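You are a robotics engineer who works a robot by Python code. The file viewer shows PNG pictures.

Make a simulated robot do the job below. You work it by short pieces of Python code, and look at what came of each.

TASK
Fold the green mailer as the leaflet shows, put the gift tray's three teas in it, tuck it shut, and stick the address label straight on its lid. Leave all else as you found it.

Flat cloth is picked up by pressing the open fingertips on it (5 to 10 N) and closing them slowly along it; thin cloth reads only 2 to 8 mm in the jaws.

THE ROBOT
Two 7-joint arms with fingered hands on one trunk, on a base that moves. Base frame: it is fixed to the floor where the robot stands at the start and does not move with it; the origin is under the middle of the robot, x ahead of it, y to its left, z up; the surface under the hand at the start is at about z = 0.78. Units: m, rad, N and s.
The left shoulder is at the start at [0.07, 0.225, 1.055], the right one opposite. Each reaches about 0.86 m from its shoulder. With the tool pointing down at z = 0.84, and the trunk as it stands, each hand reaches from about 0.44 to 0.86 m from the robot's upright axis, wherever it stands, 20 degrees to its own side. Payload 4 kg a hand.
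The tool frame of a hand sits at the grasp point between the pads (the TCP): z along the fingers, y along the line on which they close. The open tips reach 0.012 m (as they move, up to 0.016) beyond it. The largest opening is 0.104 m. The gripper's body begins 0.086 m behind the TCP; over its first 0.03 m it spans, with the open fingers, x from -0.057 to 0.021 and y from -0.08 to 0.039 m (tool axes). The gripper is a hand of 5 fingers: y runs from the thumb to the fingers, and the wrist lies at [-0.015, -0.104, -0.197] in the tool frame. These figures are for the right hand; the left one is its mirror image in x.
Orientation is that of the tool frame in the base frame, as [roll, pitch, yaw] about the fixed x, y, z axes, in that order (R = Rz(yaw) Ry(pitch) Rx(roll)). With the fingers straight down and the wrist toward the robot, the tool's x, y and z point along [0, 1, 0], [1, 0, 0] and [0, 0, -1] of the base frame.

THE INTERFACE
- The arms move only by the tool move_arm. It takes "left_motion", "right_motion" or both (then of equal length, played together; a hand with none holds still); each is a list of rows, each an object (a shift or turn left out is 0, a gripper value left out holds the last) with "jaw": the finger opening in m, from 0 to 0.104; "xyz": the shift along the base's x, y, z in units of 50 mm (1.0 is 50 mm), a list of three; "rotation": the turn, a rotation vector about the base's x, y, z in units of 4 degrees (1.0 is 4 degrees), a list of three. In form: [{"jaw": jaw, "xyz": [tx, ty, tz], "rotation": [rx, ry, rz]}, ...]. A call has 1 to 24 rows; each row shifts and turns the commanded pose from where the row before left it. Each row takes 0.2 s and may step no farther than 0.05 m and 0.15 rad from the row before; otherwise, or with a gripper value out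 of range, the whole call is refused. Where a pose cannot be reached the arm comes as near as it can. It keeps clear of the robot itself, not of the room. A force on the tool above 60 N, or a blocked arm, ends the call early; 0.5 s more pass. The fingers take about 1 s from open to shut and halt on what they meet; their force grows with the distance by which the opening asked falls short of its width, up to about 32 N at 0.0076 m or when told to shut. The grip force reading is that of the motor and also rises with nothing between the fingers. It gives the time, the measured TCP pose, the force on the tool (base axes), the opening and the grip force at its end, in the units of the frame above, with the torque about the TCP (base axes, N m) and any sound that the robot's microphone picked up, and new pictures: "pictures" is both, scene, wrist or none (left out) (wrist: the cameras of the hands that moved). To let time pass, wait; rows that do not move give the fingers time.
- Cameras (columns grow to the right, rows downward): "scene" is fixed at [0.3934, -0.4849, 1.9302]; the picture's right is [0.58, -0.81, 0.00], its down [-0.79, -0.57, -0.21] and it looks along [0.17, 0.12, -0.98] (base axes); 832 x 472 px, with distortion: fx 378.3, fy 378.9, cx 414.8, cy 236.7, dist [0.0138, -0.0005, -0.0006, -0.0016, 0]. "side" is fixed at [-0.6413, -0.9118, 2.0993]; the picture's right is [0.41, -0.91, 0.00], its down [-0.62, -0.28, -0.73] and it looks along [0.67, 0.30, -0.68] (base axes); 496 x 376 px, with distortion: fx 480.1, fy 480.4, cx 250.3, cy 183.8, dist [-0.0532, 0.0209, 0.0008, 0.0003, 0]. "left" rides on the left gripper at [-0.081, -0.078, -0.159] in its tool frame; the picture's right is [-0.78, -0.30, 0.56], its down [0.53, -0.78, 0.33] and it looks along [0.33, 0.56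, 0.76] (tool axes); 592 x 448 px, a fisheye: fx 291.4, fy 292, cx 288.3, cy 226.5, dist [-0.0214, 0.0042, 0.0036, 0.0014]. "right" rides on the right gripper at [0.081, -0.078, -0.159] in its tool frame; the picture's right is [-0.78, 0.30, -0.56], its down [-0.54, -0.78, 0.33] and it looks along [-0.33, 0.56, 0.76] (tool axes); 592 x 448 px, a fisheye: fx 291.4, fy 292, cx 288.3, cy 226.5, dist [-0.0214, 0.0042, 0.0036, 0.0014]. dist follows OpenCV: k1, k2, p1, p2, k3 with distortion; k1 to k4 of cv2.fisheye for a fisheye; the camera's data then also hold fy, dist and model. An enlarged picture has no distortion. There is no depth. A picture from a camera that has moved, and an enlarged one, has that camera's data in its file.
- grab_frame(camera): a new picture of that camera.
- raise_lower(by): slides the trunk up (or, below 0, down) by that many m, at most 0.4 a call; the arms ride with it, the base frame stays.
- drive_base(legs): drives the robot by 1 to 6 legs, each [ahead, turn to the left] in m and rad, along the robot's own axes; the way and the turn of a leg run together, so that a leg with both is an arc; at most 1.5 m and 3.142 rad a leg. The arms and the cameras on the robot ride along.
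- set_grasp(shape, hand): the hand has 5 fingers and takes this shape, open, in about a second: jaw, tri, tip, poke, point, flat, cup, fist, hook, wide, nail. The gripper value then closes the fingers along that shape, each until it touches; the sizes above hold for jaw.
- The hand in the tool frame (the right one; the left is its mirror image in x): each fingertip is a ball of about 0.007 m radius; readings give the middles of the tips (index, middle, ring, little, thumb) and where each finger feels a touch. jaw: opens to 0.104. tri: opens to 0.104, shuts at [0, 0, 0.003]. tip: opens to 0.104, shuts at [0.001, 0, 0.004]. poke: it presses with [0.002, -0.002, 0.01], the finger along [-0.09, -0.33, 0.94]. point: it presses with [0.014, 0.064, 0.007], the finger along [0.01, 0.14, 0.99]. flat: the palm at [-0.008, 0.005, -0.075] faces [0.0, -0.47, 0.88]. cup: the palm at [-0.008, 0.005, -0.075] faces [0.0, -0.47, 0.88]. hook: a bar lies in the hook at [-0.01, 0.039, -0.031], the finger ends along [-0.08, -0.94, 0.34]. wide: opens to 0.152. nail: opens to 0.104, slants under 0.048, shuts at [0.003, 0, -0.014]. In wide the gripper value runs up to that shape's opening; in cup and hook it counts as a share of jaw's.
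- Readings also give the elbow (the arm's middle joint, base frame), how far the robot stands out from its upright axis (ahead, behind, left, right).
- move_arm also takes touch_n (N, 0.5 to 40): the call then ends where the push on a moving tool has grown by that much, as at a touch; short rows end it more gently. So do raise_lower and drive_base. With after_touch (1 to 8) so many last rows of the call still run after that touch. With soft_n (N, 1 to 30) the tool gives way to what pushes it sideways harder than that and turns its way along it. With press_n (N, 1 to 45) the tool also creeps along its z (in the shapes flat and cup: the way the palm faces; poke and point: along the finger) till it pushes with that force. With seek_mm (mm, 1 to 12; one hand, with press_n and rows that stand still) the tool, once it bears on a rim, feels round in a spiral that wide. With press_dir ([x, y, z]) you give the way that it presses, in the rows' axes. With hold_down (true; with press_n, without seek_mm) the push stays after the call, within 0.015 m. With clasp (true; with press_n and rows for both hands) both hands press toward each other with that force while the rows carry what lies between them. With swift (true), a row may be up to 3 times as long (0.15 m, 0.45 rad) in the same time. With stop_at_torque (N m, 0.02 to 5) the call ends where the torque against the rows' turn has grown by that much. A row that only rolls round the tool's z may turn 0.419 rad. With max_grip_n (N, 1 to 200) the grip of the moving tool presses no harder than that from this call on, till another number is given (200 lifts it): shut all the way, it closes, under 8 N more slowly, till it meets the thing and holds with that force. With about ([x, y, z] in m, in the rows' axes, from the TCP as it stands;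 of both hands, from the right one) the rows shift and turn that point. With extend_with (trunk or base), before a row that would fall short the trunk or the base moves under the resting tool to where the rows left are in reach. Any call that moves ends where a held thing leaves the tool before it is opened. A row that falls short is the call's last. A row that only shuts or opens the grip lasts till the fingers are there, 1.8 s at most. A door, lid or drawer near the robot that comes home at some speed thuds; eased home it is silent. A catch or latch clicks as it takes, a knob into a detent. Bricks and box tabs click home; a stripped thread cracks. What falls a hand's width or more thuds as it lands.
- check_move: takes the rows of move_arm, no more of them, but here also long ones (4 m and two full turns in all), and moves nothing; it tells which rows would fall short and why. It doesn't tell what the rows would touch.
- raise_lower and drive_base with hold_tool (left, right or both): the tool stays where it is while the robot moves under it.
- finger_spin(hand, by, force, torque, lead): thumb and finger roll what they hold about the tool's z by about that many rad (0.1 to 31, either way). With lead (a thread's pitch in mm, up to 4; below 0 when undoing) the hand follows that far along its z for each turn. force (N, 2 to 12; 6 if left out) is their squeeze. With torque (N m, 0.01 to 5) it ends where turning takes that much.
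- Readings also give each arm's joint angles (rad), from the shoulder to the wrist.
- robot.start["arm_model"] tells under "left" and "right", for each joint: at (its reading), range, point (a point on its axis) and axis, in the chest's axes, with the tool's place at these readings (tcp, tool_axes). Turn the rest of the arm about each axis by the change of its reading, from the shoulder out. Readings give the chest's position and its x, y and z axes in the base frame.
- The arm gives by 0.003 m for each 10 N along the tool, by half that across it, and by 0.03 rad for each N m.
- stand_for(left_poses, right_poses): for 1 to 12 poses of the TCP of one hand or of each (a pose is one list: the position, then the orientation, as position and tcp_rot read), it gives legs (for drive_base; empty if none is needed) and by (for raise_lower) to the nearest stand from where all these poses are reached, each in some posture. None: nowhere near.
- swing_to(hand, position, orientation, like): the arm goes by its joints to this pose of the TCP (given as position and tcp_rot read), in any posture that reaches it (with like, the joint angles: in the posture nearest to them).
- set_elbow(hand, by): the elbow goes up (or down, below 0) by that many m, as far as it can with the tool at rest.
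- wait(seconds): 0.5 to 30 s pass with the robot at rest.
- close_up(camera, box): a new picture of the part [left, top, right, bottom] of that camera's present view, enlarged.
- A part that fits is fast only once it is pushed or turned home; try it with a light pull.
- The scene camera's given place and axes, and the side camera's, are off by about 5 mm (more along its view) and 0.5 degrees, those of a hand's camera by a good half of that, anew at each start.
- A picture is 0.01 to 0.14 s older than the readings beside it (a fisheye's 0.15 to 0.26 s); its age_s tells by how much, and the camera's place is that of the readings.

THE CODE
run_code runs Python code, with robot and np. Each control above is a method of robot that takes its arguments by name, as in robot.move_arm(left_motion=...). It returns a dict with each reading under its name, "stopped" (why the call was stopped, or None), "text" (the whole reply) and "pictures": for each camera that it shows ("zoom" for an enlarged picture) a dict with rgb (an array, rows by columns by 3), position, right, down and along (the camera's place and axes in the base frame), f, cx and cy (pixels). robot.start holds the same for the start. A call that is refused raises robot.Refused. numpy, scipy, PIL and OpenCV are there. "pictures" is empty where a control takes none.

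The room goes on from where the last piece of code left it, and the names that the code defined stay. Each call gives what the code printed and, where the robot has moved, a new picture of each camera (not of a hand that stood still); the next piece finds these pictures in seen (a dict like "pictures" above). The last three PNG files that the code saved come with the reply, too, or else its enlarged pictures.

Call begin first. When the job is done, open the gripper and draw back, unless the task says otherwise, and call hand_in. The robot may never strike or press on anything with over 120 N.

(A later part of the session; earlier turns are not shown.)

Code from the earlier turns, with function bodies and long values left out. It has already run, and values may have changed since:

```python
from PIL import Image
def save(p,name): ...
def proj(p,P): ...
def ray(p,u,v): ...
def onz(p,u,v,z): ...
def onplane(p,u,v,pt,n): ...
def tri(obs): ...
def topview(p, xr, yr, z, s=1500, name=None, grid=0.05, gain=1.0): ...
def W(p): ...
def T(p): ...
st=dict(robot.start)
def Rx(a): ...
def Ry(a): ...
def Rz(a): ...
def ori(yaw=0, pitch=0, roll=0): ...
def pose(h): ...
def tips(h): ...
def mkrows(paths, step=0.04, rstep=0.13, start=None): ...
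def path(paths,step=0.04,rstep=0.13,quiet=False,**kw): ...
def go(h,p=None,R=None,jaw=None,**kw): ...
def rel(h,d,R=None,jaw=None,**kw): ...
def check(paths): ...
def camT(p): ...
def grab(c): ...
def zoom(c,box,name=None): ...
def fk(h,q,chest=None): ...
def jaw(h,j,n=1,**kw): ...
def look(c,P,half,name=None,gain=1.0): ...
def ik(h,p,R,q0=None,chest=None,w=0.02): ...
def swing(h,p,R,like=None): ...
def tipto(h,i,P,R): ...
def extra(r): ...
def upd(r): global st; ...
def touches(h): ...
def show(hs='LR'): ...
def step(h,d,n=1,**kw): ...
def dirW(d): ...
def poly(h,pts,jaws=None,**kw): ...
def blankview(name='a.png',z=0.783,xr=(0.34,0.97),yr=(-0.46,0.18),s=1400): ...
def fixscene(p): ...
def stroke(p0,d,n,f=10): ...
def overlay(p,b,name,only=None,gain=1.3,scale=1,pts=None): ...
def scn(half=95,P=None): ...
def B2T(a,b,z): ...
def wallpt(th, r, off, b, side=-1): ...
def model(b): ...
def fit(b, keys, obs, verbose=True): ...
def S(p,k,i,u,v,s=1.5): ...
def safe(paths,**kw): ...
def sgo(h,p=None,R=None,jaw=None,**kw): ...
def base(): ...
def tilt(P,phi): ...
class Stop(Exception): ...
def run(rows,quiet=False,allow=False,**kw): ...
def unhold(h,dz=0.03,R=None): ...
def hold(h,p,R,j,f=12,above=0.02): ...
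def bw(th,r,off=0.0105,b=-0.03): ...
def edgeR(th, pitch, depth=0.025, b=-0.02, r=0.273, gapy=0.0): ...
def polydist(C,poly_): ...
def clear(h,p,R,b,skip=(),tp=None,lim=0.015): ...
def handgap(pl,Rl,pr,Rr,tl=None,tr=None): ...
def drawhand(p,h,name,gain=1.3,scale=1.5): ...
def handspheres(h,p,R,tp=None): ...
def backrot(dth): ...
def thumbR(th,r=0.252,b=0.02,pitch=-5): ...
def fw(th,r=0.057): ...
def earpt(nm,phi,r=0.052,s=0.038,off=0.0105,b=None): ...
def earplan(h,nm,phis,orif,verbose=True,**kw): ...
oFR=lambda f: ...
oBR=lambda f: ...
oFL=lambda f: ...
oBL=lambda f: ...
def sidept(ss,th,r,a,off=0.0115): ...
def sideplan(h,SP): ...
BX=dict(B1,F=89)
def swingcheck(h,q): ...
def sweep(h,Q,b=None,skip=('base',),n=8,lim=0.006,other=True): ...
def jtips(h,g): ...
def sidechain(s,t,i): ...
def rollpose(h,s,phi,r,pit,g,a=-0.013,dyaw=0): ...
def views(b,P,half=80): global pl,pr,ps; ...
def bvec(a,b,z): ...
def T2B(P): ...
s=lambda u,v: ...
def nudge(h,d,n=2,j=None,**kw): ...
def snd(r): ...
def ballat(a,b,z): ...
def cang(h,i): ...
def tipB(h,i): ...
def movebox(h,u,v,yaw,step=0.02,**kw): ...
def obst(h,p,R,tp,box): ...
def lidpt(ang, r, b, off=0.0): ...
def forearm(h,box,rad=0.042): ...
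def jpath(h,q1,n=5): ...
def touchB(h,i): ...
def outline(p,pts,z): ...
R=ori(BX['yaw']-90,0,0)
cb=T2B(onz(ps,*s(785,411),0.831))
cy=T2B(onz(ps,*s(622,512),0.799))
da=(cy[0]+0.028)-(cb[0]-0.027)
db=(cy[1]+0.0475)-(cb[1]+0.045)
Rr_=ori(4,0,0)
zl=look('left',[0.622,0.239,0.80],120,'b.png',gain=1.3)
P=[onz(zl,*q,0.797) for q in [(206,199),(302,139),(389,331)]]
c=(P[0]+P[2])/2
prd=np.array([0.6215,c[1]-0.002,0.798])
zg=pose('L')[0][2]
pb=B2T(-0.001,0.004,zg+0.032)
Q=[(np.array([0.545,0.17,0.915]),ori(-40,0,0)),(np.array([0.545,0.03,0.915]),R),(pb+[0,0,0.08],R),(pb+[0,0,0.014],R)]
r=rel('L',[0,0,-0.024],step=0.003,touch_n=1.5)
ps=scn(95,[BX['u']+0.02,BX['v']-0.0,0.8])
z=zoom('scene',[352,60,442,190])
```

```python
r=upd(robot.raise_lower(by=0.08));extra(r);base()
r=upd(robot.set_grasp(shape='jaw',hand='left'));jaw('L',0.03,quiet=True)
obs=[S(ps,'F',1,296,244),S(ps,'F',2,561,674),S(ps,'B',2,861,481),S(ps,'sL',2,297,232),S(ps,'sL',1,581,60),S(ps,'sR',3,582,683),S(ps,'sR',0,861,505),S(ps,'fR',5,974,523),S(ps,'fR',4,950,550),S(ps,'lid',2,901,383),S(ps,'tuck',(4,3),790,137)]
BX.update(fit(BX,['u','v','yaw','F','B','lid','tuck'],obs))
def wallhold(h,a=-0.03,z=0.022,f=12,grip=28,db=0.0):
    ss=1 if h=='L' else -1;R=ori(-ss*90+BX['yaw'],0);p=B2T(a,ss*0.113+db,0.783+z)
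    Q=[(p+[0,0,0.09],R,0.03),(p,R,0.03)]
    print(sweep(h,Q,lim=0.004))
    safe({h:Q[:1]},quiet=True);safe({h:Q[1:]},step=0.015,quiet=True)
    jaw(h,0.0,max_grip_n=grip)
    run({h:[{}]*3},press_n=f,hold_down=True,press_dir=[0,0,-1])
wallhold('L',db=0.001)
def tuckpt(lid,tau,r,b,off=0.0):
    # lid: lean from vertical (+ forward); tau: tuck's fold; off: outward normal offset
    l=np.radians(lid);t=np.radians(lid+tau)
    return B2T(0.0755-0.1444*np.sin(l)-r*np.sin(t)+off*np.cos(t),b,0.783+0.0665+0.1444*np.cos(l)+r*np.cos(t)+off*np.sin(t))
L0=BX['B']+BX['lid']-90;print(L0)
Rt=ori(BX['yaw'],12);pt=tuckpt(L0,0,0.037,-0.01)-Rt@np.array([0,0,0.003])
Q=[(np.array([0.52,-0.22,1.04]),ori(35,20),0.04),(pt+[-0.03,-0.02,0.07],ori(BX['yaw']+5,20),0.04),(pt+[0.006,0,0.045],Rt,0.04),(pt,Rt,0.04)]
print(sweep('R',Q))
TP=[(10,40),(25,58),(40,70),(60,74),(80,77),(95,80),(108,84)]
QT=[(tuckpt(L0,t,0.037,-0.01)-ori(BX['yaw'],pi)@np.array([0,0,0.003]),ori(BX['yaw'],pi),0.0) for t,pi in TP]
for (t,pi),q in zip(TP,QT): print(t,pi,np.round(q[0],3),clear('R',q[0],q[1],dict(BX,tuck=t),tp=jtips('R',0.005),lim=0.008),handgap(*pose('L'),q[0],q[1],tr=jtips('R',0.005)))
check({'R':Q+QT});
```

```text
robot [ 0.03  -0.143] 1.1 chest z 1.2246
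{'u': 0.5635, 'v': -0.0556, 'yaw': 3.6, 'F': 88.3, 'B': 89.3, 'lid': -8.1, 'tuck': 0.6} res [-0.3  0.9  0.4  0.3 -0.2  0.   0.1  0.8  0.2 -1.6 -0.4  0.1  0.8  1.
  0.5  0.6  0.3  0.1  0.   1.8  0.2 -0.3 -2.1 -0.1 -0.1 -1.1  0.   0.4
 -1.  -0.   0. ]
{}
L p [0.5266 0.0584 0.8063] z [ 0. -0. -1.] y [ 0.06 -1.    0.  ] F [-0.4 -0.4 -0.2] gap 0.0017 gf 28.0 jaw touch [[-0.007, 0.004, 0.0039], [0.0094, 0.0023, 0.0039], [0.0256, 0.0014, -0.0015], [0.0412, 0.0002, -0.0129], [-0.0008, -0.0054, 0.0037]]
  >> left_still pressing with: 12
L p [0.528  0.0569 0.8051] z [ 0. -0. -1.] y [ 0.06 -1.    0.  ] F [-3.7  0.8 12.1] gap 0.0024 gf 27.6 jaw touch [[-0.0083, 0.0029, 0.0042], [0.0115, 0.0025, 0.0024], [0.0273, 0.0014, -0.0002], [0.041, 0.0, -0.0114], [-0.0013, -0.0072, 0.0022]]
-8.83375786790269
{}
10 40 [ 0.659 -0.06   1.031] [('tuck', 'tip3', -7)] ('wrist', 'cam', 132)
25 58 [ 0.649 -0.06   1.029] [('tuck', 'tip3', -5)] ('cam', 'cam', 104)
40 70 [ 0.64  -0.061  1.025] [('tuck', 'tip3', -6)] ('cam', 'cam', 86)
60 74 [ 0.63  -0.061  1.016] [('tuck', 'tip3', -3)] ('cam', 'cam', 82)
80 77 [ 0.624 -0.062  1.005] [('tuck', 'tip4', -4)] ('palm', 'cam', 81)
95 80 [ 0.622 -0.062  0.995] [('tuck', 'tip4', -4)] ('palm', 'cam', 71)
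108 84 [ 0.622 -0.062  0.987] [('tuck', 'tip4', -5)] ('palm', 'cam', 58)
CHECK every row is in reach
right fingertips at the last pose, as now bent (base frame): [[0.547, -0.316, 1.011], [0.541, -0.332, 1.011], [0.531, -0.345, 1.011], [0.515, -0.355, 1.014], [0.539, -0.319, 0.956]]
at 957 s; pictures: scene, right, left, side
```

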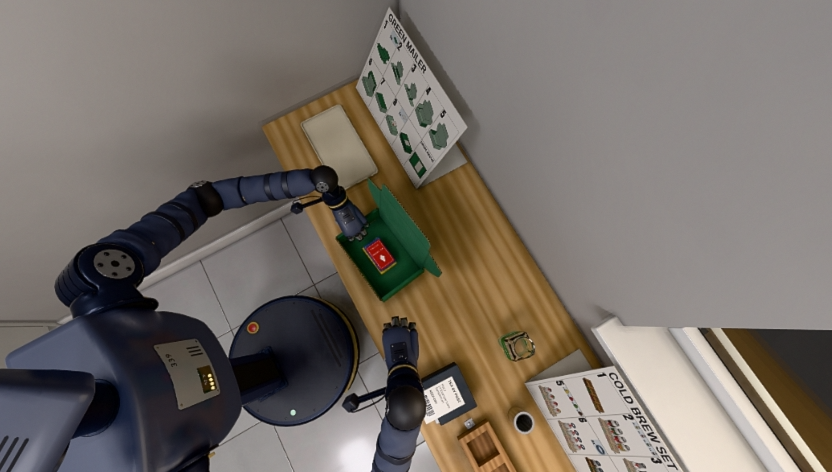

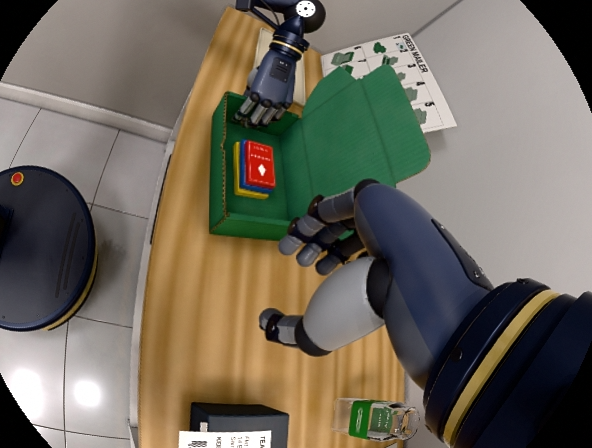

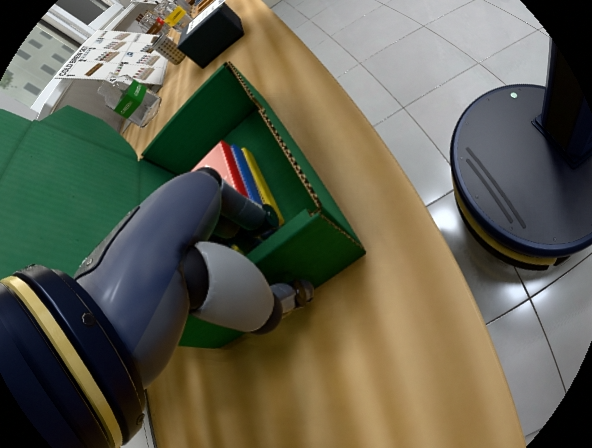

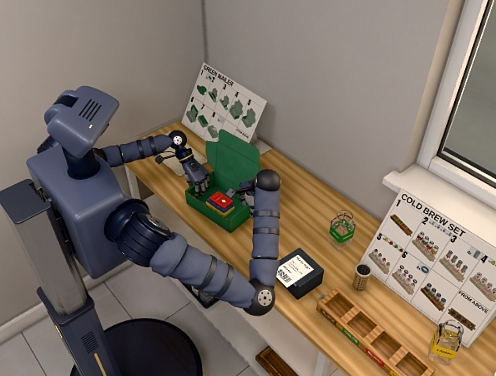

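```python
show('LR')
ps=scn(95,[BX['u']+0.02,BX['v'],0.8])
overlay(ps,BX,'a.png',scale=1.5,only=['F','B','sL','sR','lid','tuck','fL','fR'])
Image.fromarray(ps['rgb']).resize((int(ps['rgb'].shape[1]*1.5),int(ps['rgb'].shape[0]*1.5)),Image.BICUBIC).save('b.png')
p2=look('side',[BX['u'],BX['v'],0.88],60,'c.png')
print(ps['rgb'].shape)
```

```text
L p [0.528  0.0569 0.8051] z [ 0. -0. -1.] y [ 0.06 -1.    0.  ] F [-3.7  0.8 12.1] gap 0.0024 gf 27.6 jaw touch [[-0.0083, 0.0029, 0.0042], [0.0115, 0.0025, 0.0024], [0.0273, 0.0014, -0.0002], [0.041, 0.0, -0.0114], [-0.0013, -0.0072, 0.0022]]
R p [ 0.5006 -0.289   1.0114] z [-0.  0. -1.] y [0.34 0.94 0.  ] F [ 0.4 -0.4  0.4] gap 0.0414 gf 0.2 jaw touch None
(474, 832, 3)
at 957 s; pictures: a.png, b.png, c.png
```

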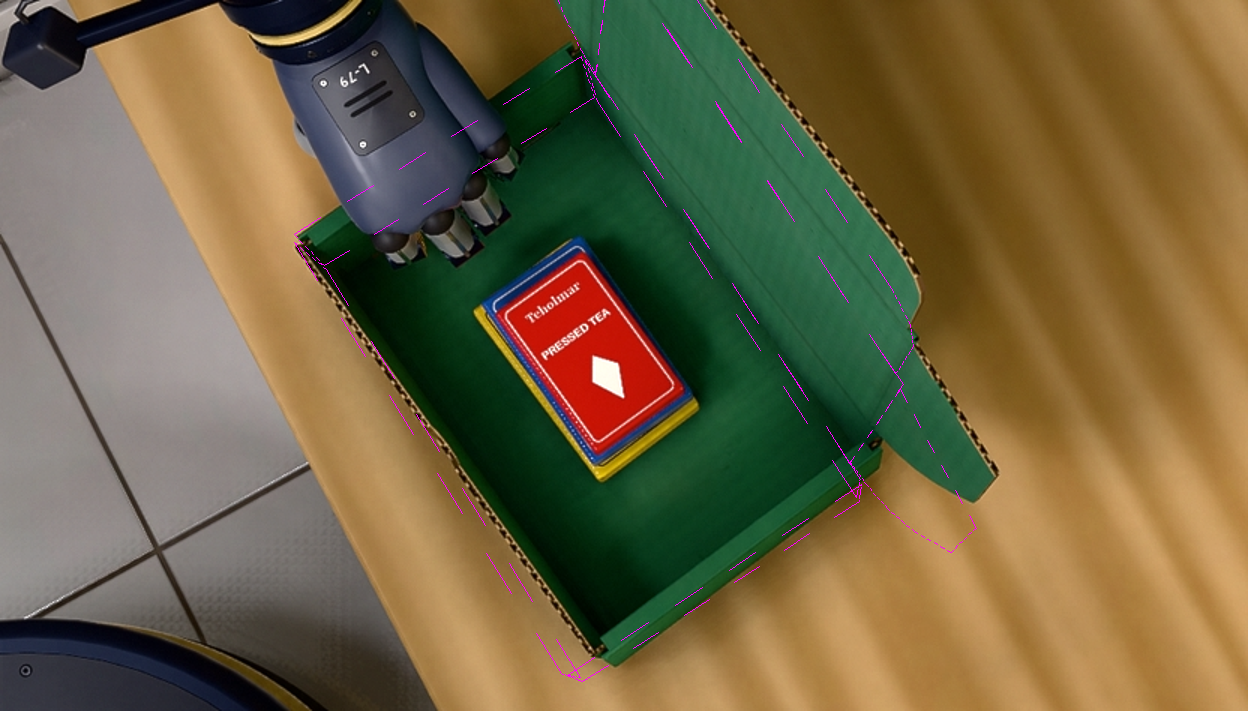

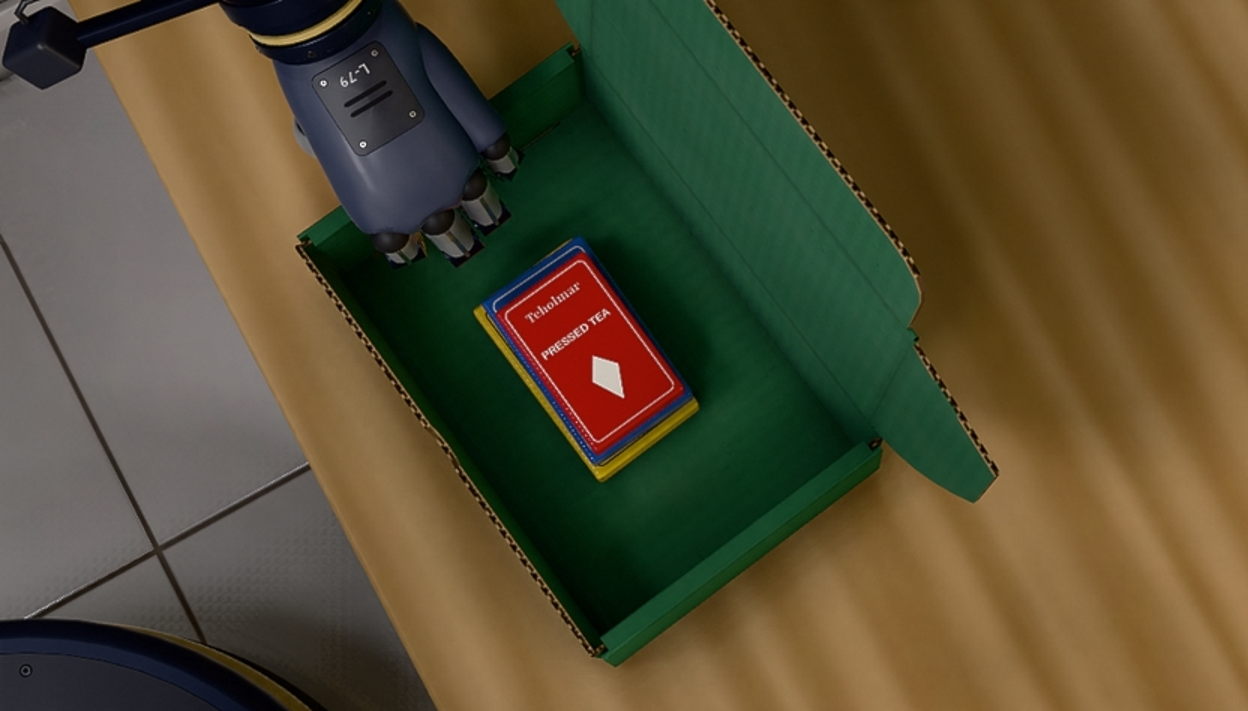

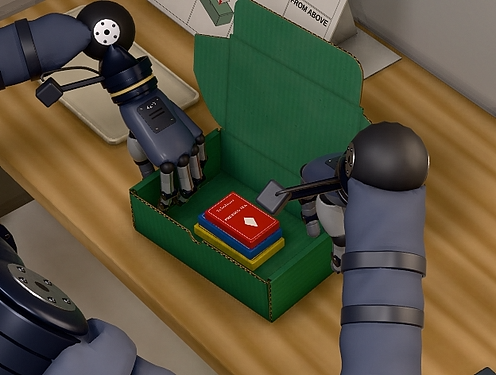

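```python
obs=[S(ps,'F',1,299,246),S(ps,'F',2,598,656),S(ps,'sL',1,569,44),S(ps,'sL',2,299,235),S(ps,'sR',0,878,466),S(ps,'sR',3,617,666),S(ps,'fR',4,976,502),S(ps,'fR',5,997,472),S(ps,'lid',2,916,339),S(ps,'tuck',(4,3),760,70),S(ps,'tuck',(4,3),850,183)]
b2=fit(BX,['u','v','yaw','F','lid','tuck'],obs)
overlay(ps,b2,'a.png',scale=1.5,only=['F','B','sL','sR','lid','tuck','fL','fR'])
overlay(p2,b2,'b.png',scale=2,only=['F','B','sL','sR','lid','tuck','fL','fR']) if isinstance(p2,dict) else print(type(p2))
```

```text
{'u': 0.5716, 'v': -0.0511, 'yaw': 7.9, 'F': 88.6, 'lid': -7.4, 'tuck': 1.0} res [-0.5  0.4  0.3  0.4  0.5  0.1  0.8  1.   0.5 -1.8 -0.7  0.   0.4  1.
  0.2  0.4  1.1  0.2 -0.2 -0.7  0.   0.1 -2.2 -0.1  0.3 -0.5  0.   0.1
 -0.1]
at 957 s; pictures: a.png, b.png
```

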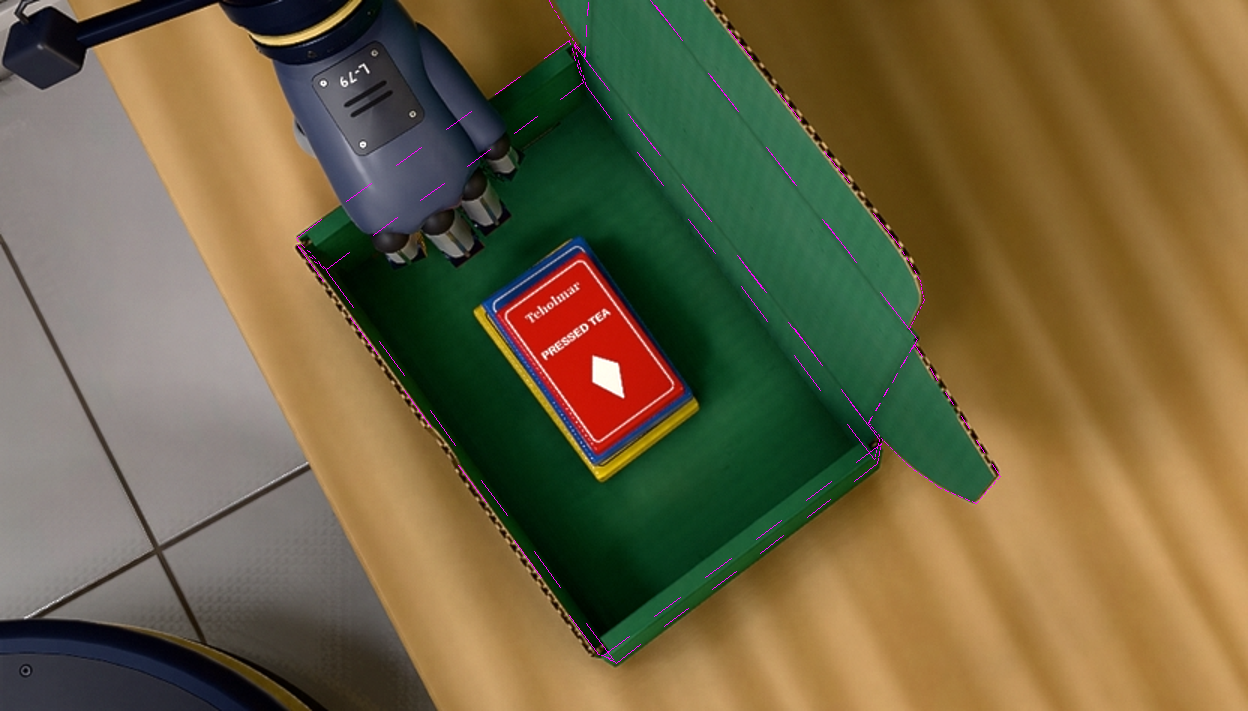

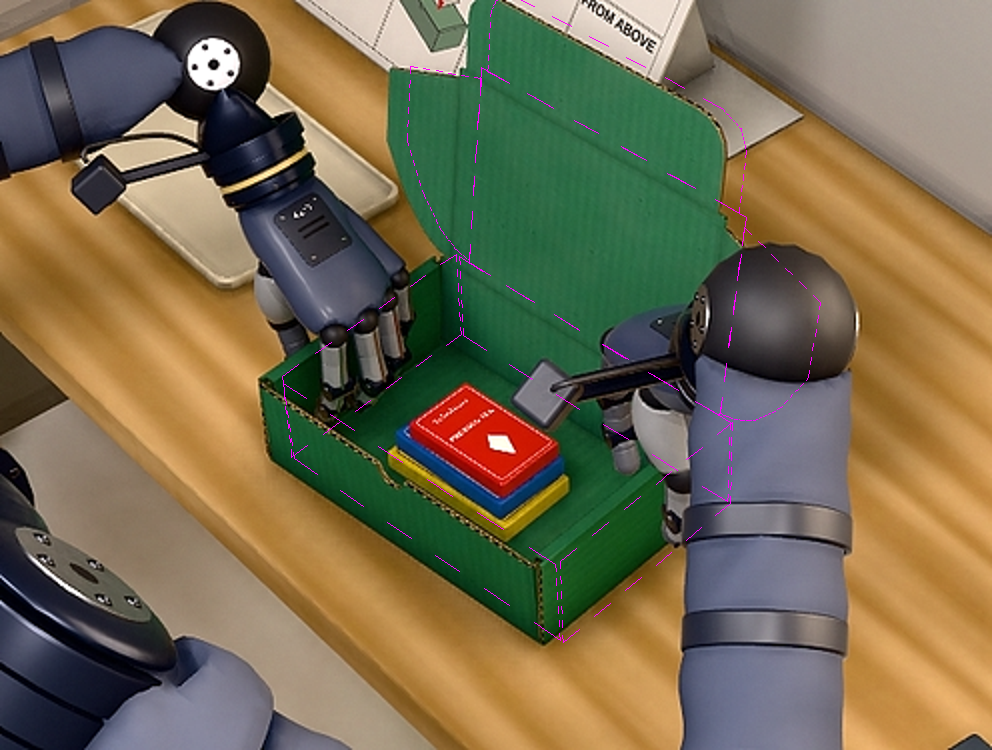

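```python
def desc(w):
    p,R=w[0],w[1]
    return np.round(p,4),np.round(R[:,2],2),np.round(R[:,1],2),w[2] if len(w)>2 else None
for w in Q: print('Q',desc(w))
for w in QT: print('QT',desc(w))
BX=b2
L0=BX['B']+BX['lid']-90;print('L0',L0)
print(jtips('R',0.04),jtips('R',0.002))
```

```text
Q (array([ 0.52, -0.22,  1.04]), array([ 0.28,  0.2 , -0.94]), array([0.77, 0.54, 0.34]), 0.04)
Q (array([ 0.6367, -0.0792,  1.1017]), array([ 0.34,  0.05, -0.94]), array([0.93, 0.14, 0.34]), 0.04)
Q (array([ 0.6727, -0.0592,  1.0767]), array([ 0.21,  0.01, -0.98]), array([0.98, 0.06, 0.21]), 0.04)
Q (array([ 0.6667, -0.0592,  1.0317]), array([ 0.21,  0.01, -0.98]), array([0.98, 0.06, 0.21]), 0.04)
QT (array([ 0.6589, -0.0597,  1.0315]), array([ 0.64,  0.04, -0.77]), array([0.76, 0.05, 0.64]), 0.0)
QT (array([ 0.6488, -0.0603,  1.0293]), array([ 0.85,  0.05, -0.53]), array([0.53, 0.03, 0.85]), 0.0)
QT (array([ 0.6397, -0.0609,  1.0249]), array([ 0.94,  0.06, -0.34]), array([0.34, 0.02, 0.94]), 0.0)
QT (array([ 0.63  , -0.0615,  1.0162]), array([ 0.96,  0.06, -0.28]), array([0.28, 0.02, 0.96]), 0.0)
QT (array([ 0.6237, -0.0619,  1.0048]), array([ 0.97,  0.06, -0.22]), array([0.22, 0.01, 0.97]), 0.0)
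QT (array([ 0.6218, -0.062 ,  0.9952]), array([ 0.98,  0.06, -0.17]), array([0.17, 0.01, 0.98]), 0.0)
QT (array([ 0.6222, -0.062 ,  0.9866]), array([ 0.99,  0.06, -0.1 ]), array([0.1 , 0.01, 0.99]), 0.0)
L0 -8.060855704130276
[[ 0.0062  0.0269  0.0039]
 [-0.0113  0.0257  0.0041]
 [-0.0264  0.0277  0.0002]
 [-0.0414  0.0302 -0.0124]
 [-0.0005 -0.0276  0.0025]] [[ 0.0064  0.0095  0.0031]
 [-0.0113  0.0064  0.0016]
 [-0.0269  0.0101  0.0007]
 [-0.0428  0.012  -0.0119]
 [ 0.0015 -0.0019  0.0003]]
at 957 s; pictures: none, as the robot has not moved
```

```python
yw=BX['yaw']
Rg=ori(yw,12);pg=tuckpt(L0,0,0.037,-0.01)-Rg@[0,0,0.003]
Q=[(np.array([0.52,-0.22,1.04]),ori(35,20),0.04),(pg+bvec(-0.03,-0.02,0.07),ori(yw+5,20),0.04),(pg+bvec(0.006,0,0.045),Rg,0.04),(pg,Rg,0.04)]
QT=[]
for tau,pt in[(10,40),(25,58),(40,70),(60,74),(80,77),(95,80),(108,84)]:
    R=ori(yw,pt);QT.append((tuckpt(L0,tau,0.037,-0.01)-R@[0,0,0.003],R,0.0))
print(pg,sweep('R',Q))
check({'R':Q+QT});
safe({'R':Q[:3]})
pr=grab('right');overlay(pr,BX,'a.png',scale=1.5,only=['F','B','sL','sR','lid','tuck','fL','fR'])
```

```text
[ 0.67230603 -0.04717373  1.03204215] {}
CHECK every row is in reach
right fingertips at the last pose, as now bent (base frame): [[0.557, -0.31, 1.01], [0.552, -0.326, 1.01], [0.543, -0.34, 1.011], [0.527, -0.351, 1.014], [0.548, -0.314, 0.956]]
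  >> left_still pressing with: 12
R p [ 0.6782 -0.044   1.0748] z [ 0.21  0.03 -0.98] y [0.97 0.14 0.21] F [-0.2 -0.2 -0.2] gap 0.0414 gf 0.1 jaw touch None
at 961 s; pictures: scene, right, side, a.png
```

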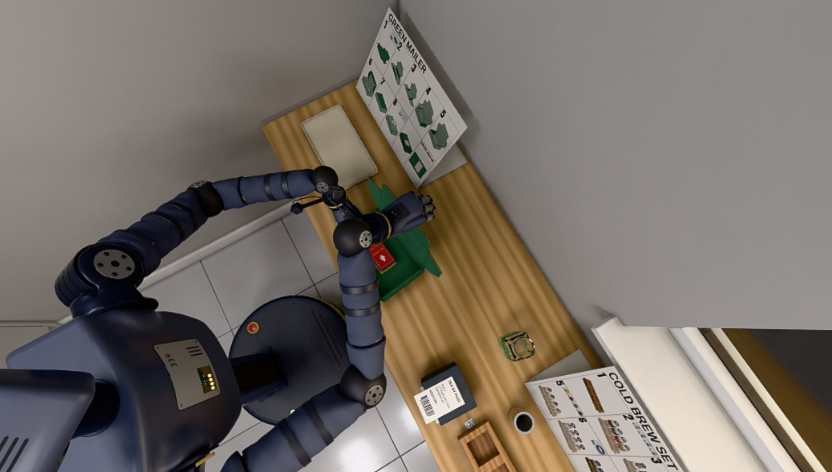

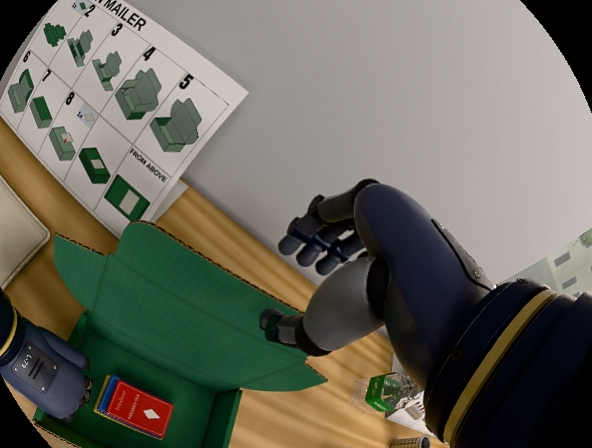

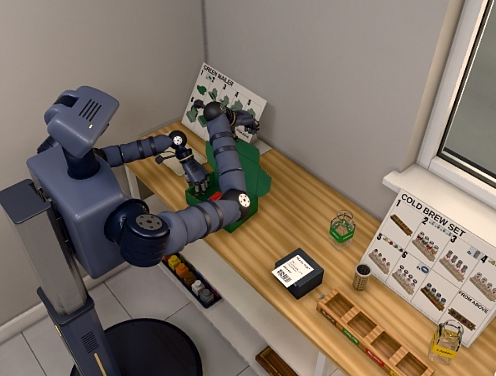

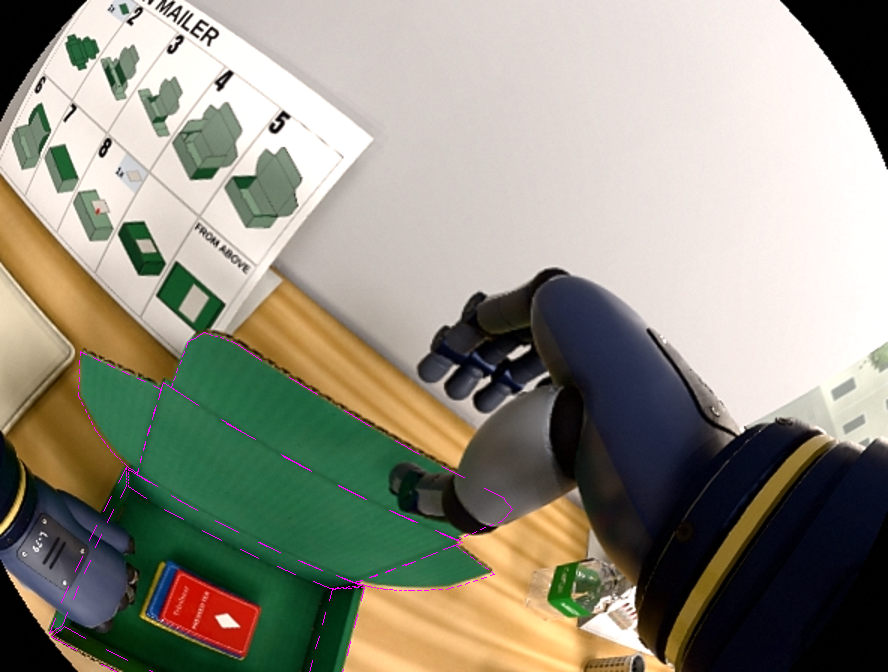

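```python
z1=zoom('right',[80,140,190,230]);Image.fromarray(z1['rgb']).save('a.png')
z2=zoom('right',[0,55,130,195]);Image.fromarray(z2['rgb']).save('b.png')
print(z1['rgb'].shape)
```

```text
(592, 592, 3)
at 961 s; pictures: a.png, b.png
```

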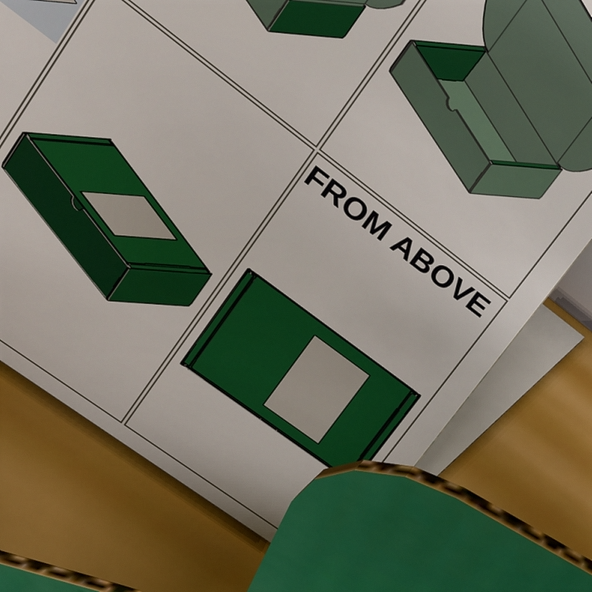

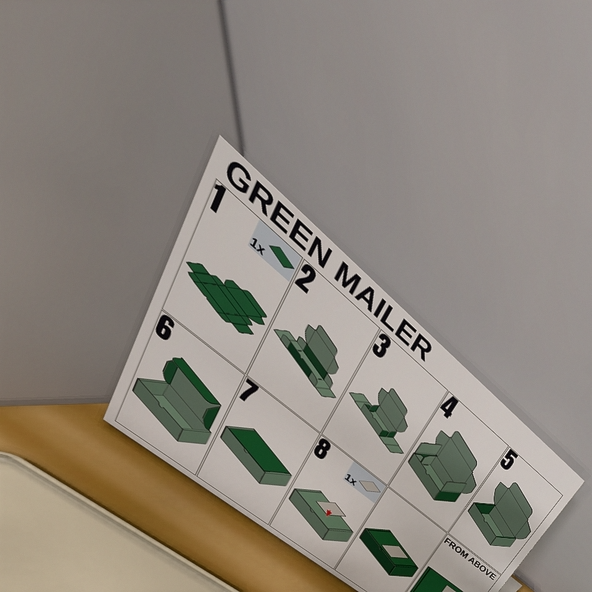

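```python
import cv2
def hl(p,q): return np.cross([*p,1.],[*q,1.])
def hx(l,m): x=np.cross(l,m);return x[:2]/x[2]
z3=zoom('right',[100,172,155,227]);Image.fromarray(np.clip(z3['rgb']*1.5,0,255).astype(np.uint8)).resize((1184,1184),Image.BICUBIC).save('a.png')
# rectification from z1 with cell lines
TL=(316,153);TR=(506,298);BL=(126,425);BR=hx(hl((126,425),(268,540)),hl((506,298),(385,458)))
print(BR)
H=cv2.getPerspectiveTransform(np.float32([TL,TR,BR,BL]),np.float32([(50,50),(650,50),(650,950),(50,950)]))
Image.fromarray(np.clip(cv2.warpPerspective(z1['rgb'],H,(700,1000),flags=cv2.INTER_CUBIC)*1.5,0,255).astype(np.uint8)).save('b.png')
```

```text
[302.10170602 567.61757882]
at 961 s; pictures: a.png, b.png
```

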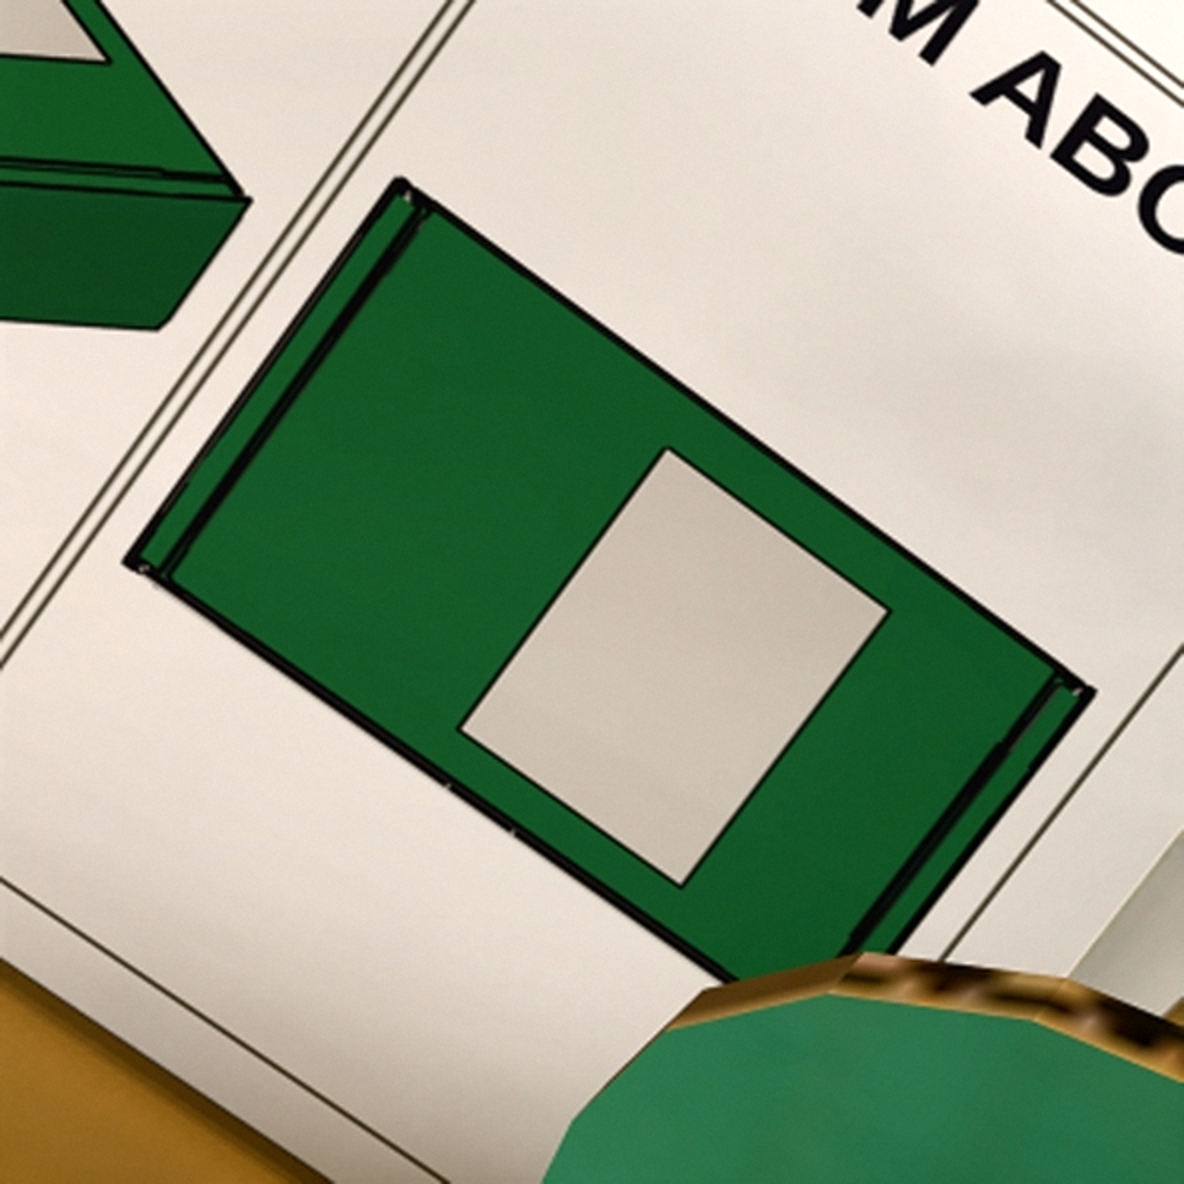

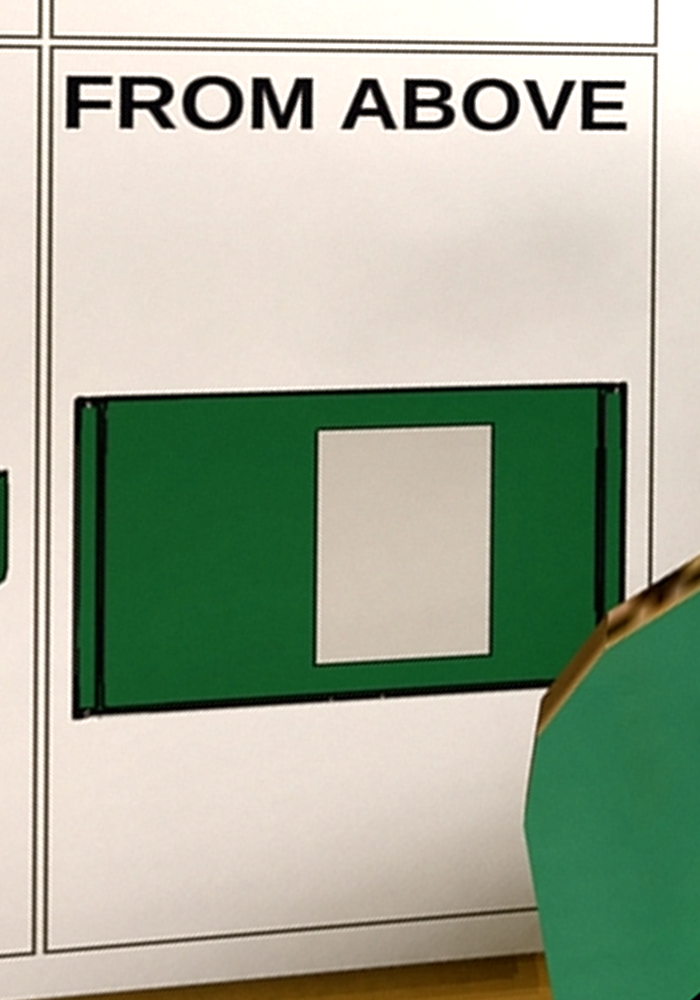

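```python
BRc=hx(hl((123,563),(735,985)),hl((1096,691),(892,955)))
H=cv2.getPerspectiveTransform(np.float32([(400,178),(1096,691),BRc,(123,563)]),np.float32([(0.0765,0.1175),(0.0765,-0.1175),(-0.0765,-0.1175),(-0.0765,0.1175)]))
P_=cv2.perspectiveTransform(np.float32([[(668,447),(890,610),(681,888),(458,729),(449,787),(513,831)]]),H)[0]
print(np.round(P_,4),P_[:4].mean(0))
```

```text
[[ 0.0578  0.0188]
 [ 0.0576 -0.057 ]
 [-0.0596 -0.0574]
 [-0.0585  0.019 ]
 [-0.0763  0.0115]
 [-0.0762 -0.01  ]] [-0.00069153 -0.01914944]
at 961 s; pictures: none, as the robot has not moved
```

```python
LABEL_TARGET=(0.0,-0.019)
safe({'R':Q[3:]},step=0.015,quiet=True)
jaw('R',0.012);jaw('R',0.0,max_grip_n=30)
show('LR')
pr=grab('right');overlay(pr,BX,'a.png',scale=1.5,only=['F','B','sL','sR','lid','tuck','fL','fR'])
```

```text
>> left_still pressing with: 12
  >> left_still pressing with: 12
R p [ 0.6725 -0.0484  1.0315] z [ 0.21  0.03 -0.98] y [0.97 0.14 0.21] F [-0.5  0.4 -0.9] gap 0.0121 gf 0.0 jaw touch None
  >> left_still pressing with: 12
R p [ 0.6731 -0.0483  1.0304] z [ 0.2   0.03 -0.98] y [0.97 0.14 0.21] F [-0.8 -0.  -0.5] gap 0.0 gf 30.0 jaw touch [[0.0068, 0.001, 0.0024], [-0.0089, 0.0008, 0.0022], [-0.0262, 0.001, -0.001], [-0.0415, 0.0049, -0.0145], [0.0018, -0.0034, 0.0033]]
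L p [0.5273 0.0554 0.8047] z [ 0. -0. -1.] y [ 0.06 -1.    0.  ] F [-1.3 -0.1 11.3] gap 0.002 gf 27.9 jaw touch [[-0.0058, 0.0017, 0.0047], [0.0092, 0.0006, 0.0034], [0.0262, 0.0002, -0.0008], [0.042, -0.0007, -0.0126], [0.0001, -0.0073, 0.0032]]
R p [ 0.6731 -0.0483  1.0304] z [ 0.2   0.03 -0.98] y [0.97 0.14 0.21] F [-0.8 -0.  -0.5] gap 0.0 gf 30.0 jaw touch [[0.0068, 0.001, 0.0024], [-0.0089, 0.0008, 0.0022], [-0.0262, 0.001, -0.001], [-0.0415, 0.0049, -0.0145], [0.0018, -0.0034, 0.0033]]
at 964 s; pictures: scene, right, side, a.png
```

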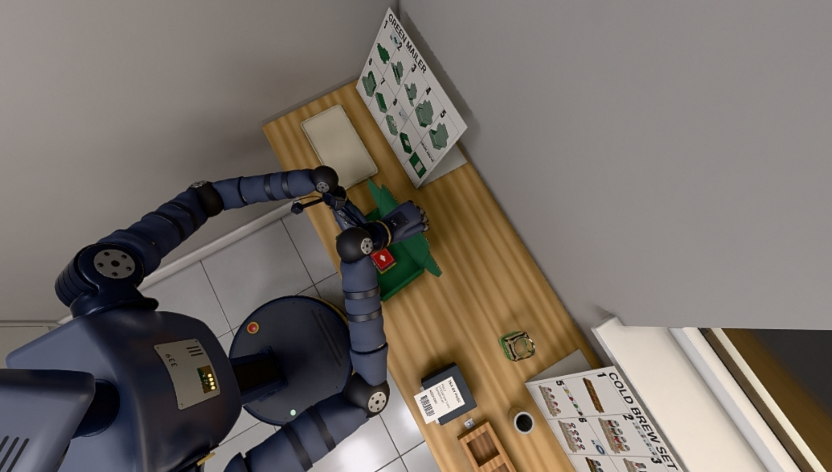

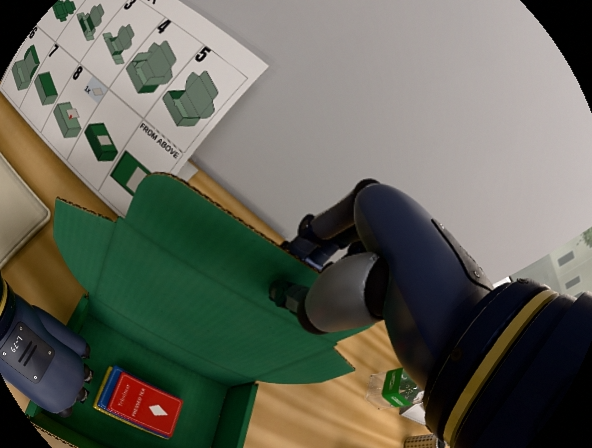

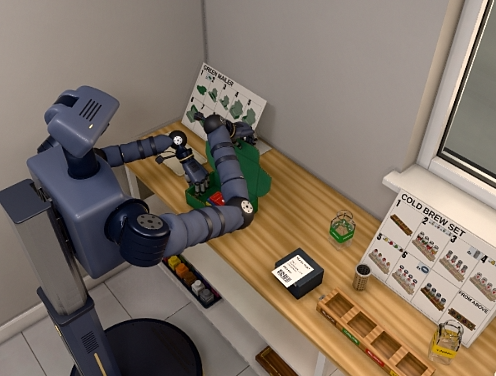

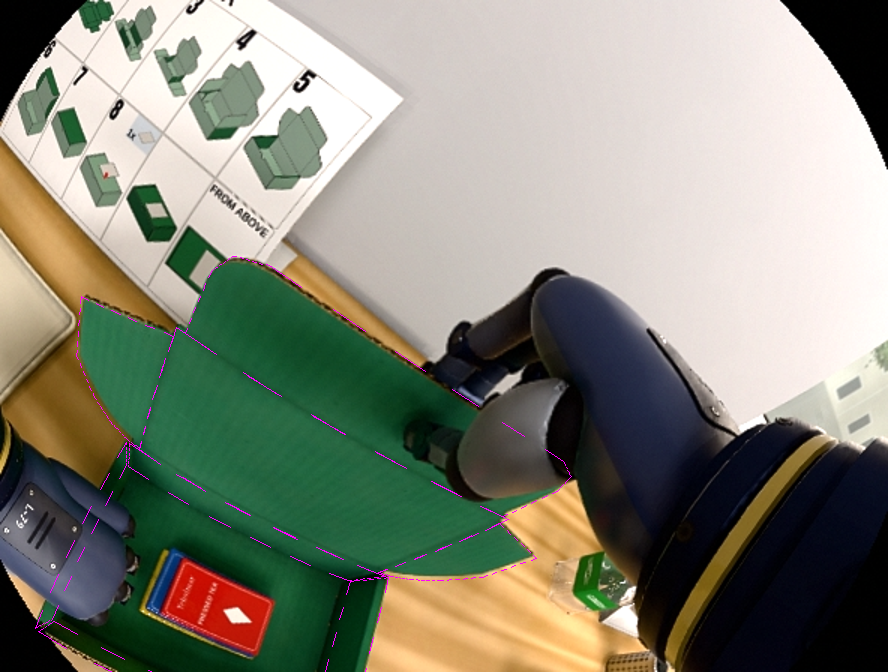

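```python
ONLY=['F','B','sL','sR','lid','tuck','fL','fR']
print(sweep('R',QT[:3],skip=('base','tuck','lid')))
for w in QT[:3]:
    safe({'R':[w]},step=0.01,rstep=0.08)
pr=grab('right');overlay(pr,dict(BX,tuck=40),'a.png',scale=1.5,only=ONLY)
p2=look('side',[BX['u']+0.03,BX['v'],0.92],60,'b.png')
```

```text
{}
  >> left_still pressing with: 12
R p [ 0.6639 -0.0479  1.0313] z [ 0.63  0.09 -0.77] y [0.76 0.11 0.64] F [-2.3 -0.1 -0.4] gap 0.0 gf 30.0 jaw touch [[0.0074, 0.0015, 0.0015], [-0.0102, 0.0012, 0.0009], [-0.0279, 0.0017, -0.0013], [-0.0425, 0.0074, -0.0144], [0.0007, -0.0035, 0.0037]]
  >> left_still pressing with: 12
R p [ 0.6545 -0.0509  1.0263] z [ 0.83  0.12 -0.54] y [0.54 0.07 0.84] F [-2.3 -0.5 -1. ] gap 0.0 gf 30.6 jaw touch [[0.0068, 0.0013, 0.0009], [-0.0105, 0.0007, 0.0012], [-0.028, 0.0018, -0.0007], [-0.0439, 0.0089, -0.0164], [0.0013, -0.0041, 0.0035]]
  >> left_still pressing with: 12
R p [ 0.6441 -0.0496  1.0246] z [ 0.93  0.13 -0.34] y [0.34 0.05 0.94] F [-2.1  0.1 -1.2] gap 0.0 gf 29.7 jaw touch [[0.0072, -0.0001, 0.0003], [-0.0113, 0.0002, 0.0016], [-0.0269, 0.0017, -0.002], [-0.0425, 0.0084, -0.0158], [0.0018, -0.0044, 0.0049]]
at 969 s; pictures: scene, right, side, a.png, b.png
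```

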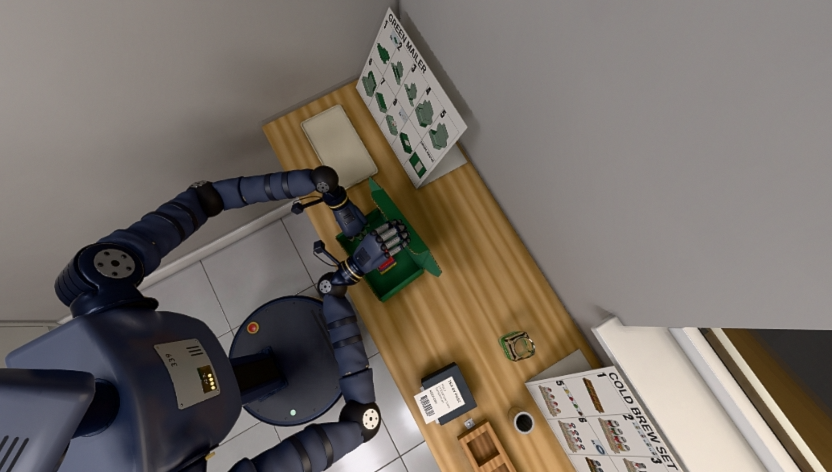

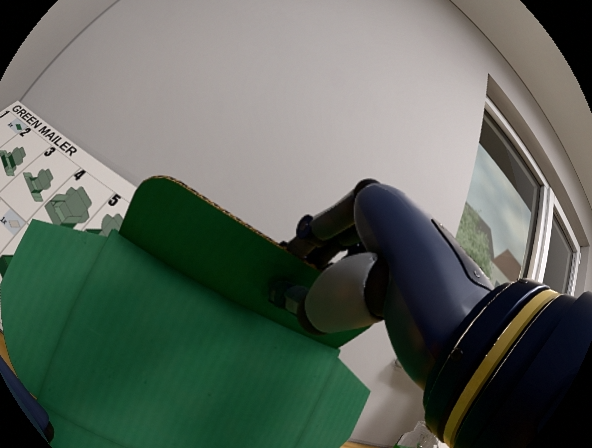

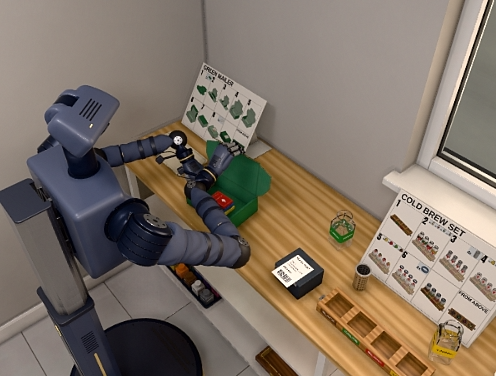

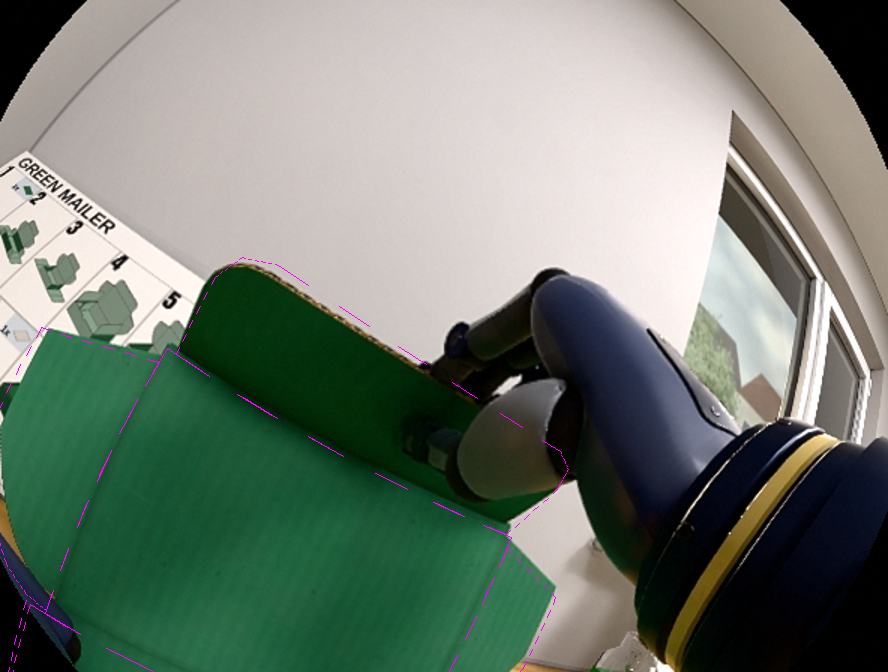

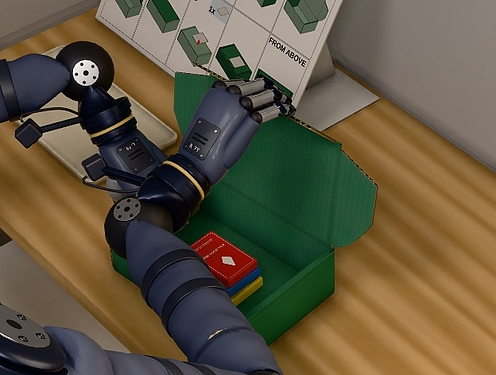

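```python
print(sweep('R',QT[3:],skip=('base','tuck','lid')))
for w in QT[3:6]:
    safe({'R':[w]},step=0.008,rstep=0.08)
pr=grab('right');overlay(pr,dict(BX,tuck=95),'a.png',scale=1.5,only=ONLY)
ps=scn(95,[BX['u']+0.02,BX['v'],0.8]);overlay(ps,dict(BX,tuck=95),'b.png',scale=1.5,only=ONLY)
print(st['right_joints'] if 'right_joints' in st else [k for k in st])
```

```text
{}
  >> left_still pressing with: 12
R p [ 0.6385 -0.0523  1.0204] z [ 0.95  0.14 -0.27] y [0.26 0.04 0.96] F [-1.5 -0.7  0. ] gap 0.0 gf 30.3 jaw touch [[0.0067, 0.0017, 0.0005], [-0.0121, 0.0013, 0.0008], [-0.0274, 0.0017, -0.0012], [-0.0422, 0.0093, -0.0143], [0.0, -0.004, 0.0041]]
  >> left_still pressing with: 12
R p [ 0.6295 -0.0547  1.0084] z [ 0.97  0.13 -0.2 ] y [0.2  0.02 0.98] F [-0.2 -2.5  5. ] gap 0.0 gf 29.5 jaw touch [[0.0067, 0.0007, 0.0025], [-0.0107, 0.001, 0.0026], [-0.0265, 0.0022, -0.0001], [-0.0426, 0.0043, -0.0135], [0.0007, -0.0028, 0.0024]]
  >> left_still pressing with: 12
R p [ 0.6293 -0.0564  0.9966] z [ 0.98  0.13 -0.17] y [0.17 0.02 0.99] F [ 0.9 -3.6  7.6] gap 0.0 gf 29.8 jaw touch [[0.0075, 0.0008, 0.0037], [-0.0114, 0.0015, 0.0045], [-0.0269, 0.0012, 0.0003], [-0.0416, 0.0002, -0.0128], [-0.0004, -0.0026, 0.0021]]
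['stopped', 'text', 'time_s', 'left_position', 'left_tcp_rot', 'left_contact_force', 'left_moment', 'left_finger_gap', 'left_grasp_force', 'left_shape', 'left_fingertips', 'left_joint angles', 'left_elbow', 'right_position', 'right_tcp_rot', 'right_contact_force', 'right_moment', 'right_finger_gap', 'right_grasp_force', 'right_shape', 'right_fingertips', 'right_joint angles', 'right_elbow', 'trunk travel left (down, up)', 'robot x, y, heading', 'stands out', 'chest position', 'chest axes', 'pictures', 'arm_model', "left joints allow a turn about the tool's z of", "right joints allow a turn about the tool's z of", 'left_mean force', 'right_mean force', 'left hand out of reach, approached as far as the arm can', 'stopped in row 8 (left hand)', 'left_still pressing with', 'stopped in row 8 (right hand)', 'stopped in row 9 (left hand)', 'stopped in row 7 (left hand)', 'stopped in row 5 (left hand)', 'stopped in row 4 (left hand)', 'stopped in row 3 (left hand)', 'stopped in row 1 (left hand)', 'stopped in row 7 (right hand)', 'right_still pressing with', 'stopped in row 5 (right hand)', 'stopped in row 10 (left hand)', 'stopped in row 6 (right hand)', 'heard', 'stopped in row 6 (left hand)', 'right hand out of reach, approached as far as the arm can', 'left_touch', 'right_touch']
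at 971 s; pictures: scene, right, side, a.png, b.png
```

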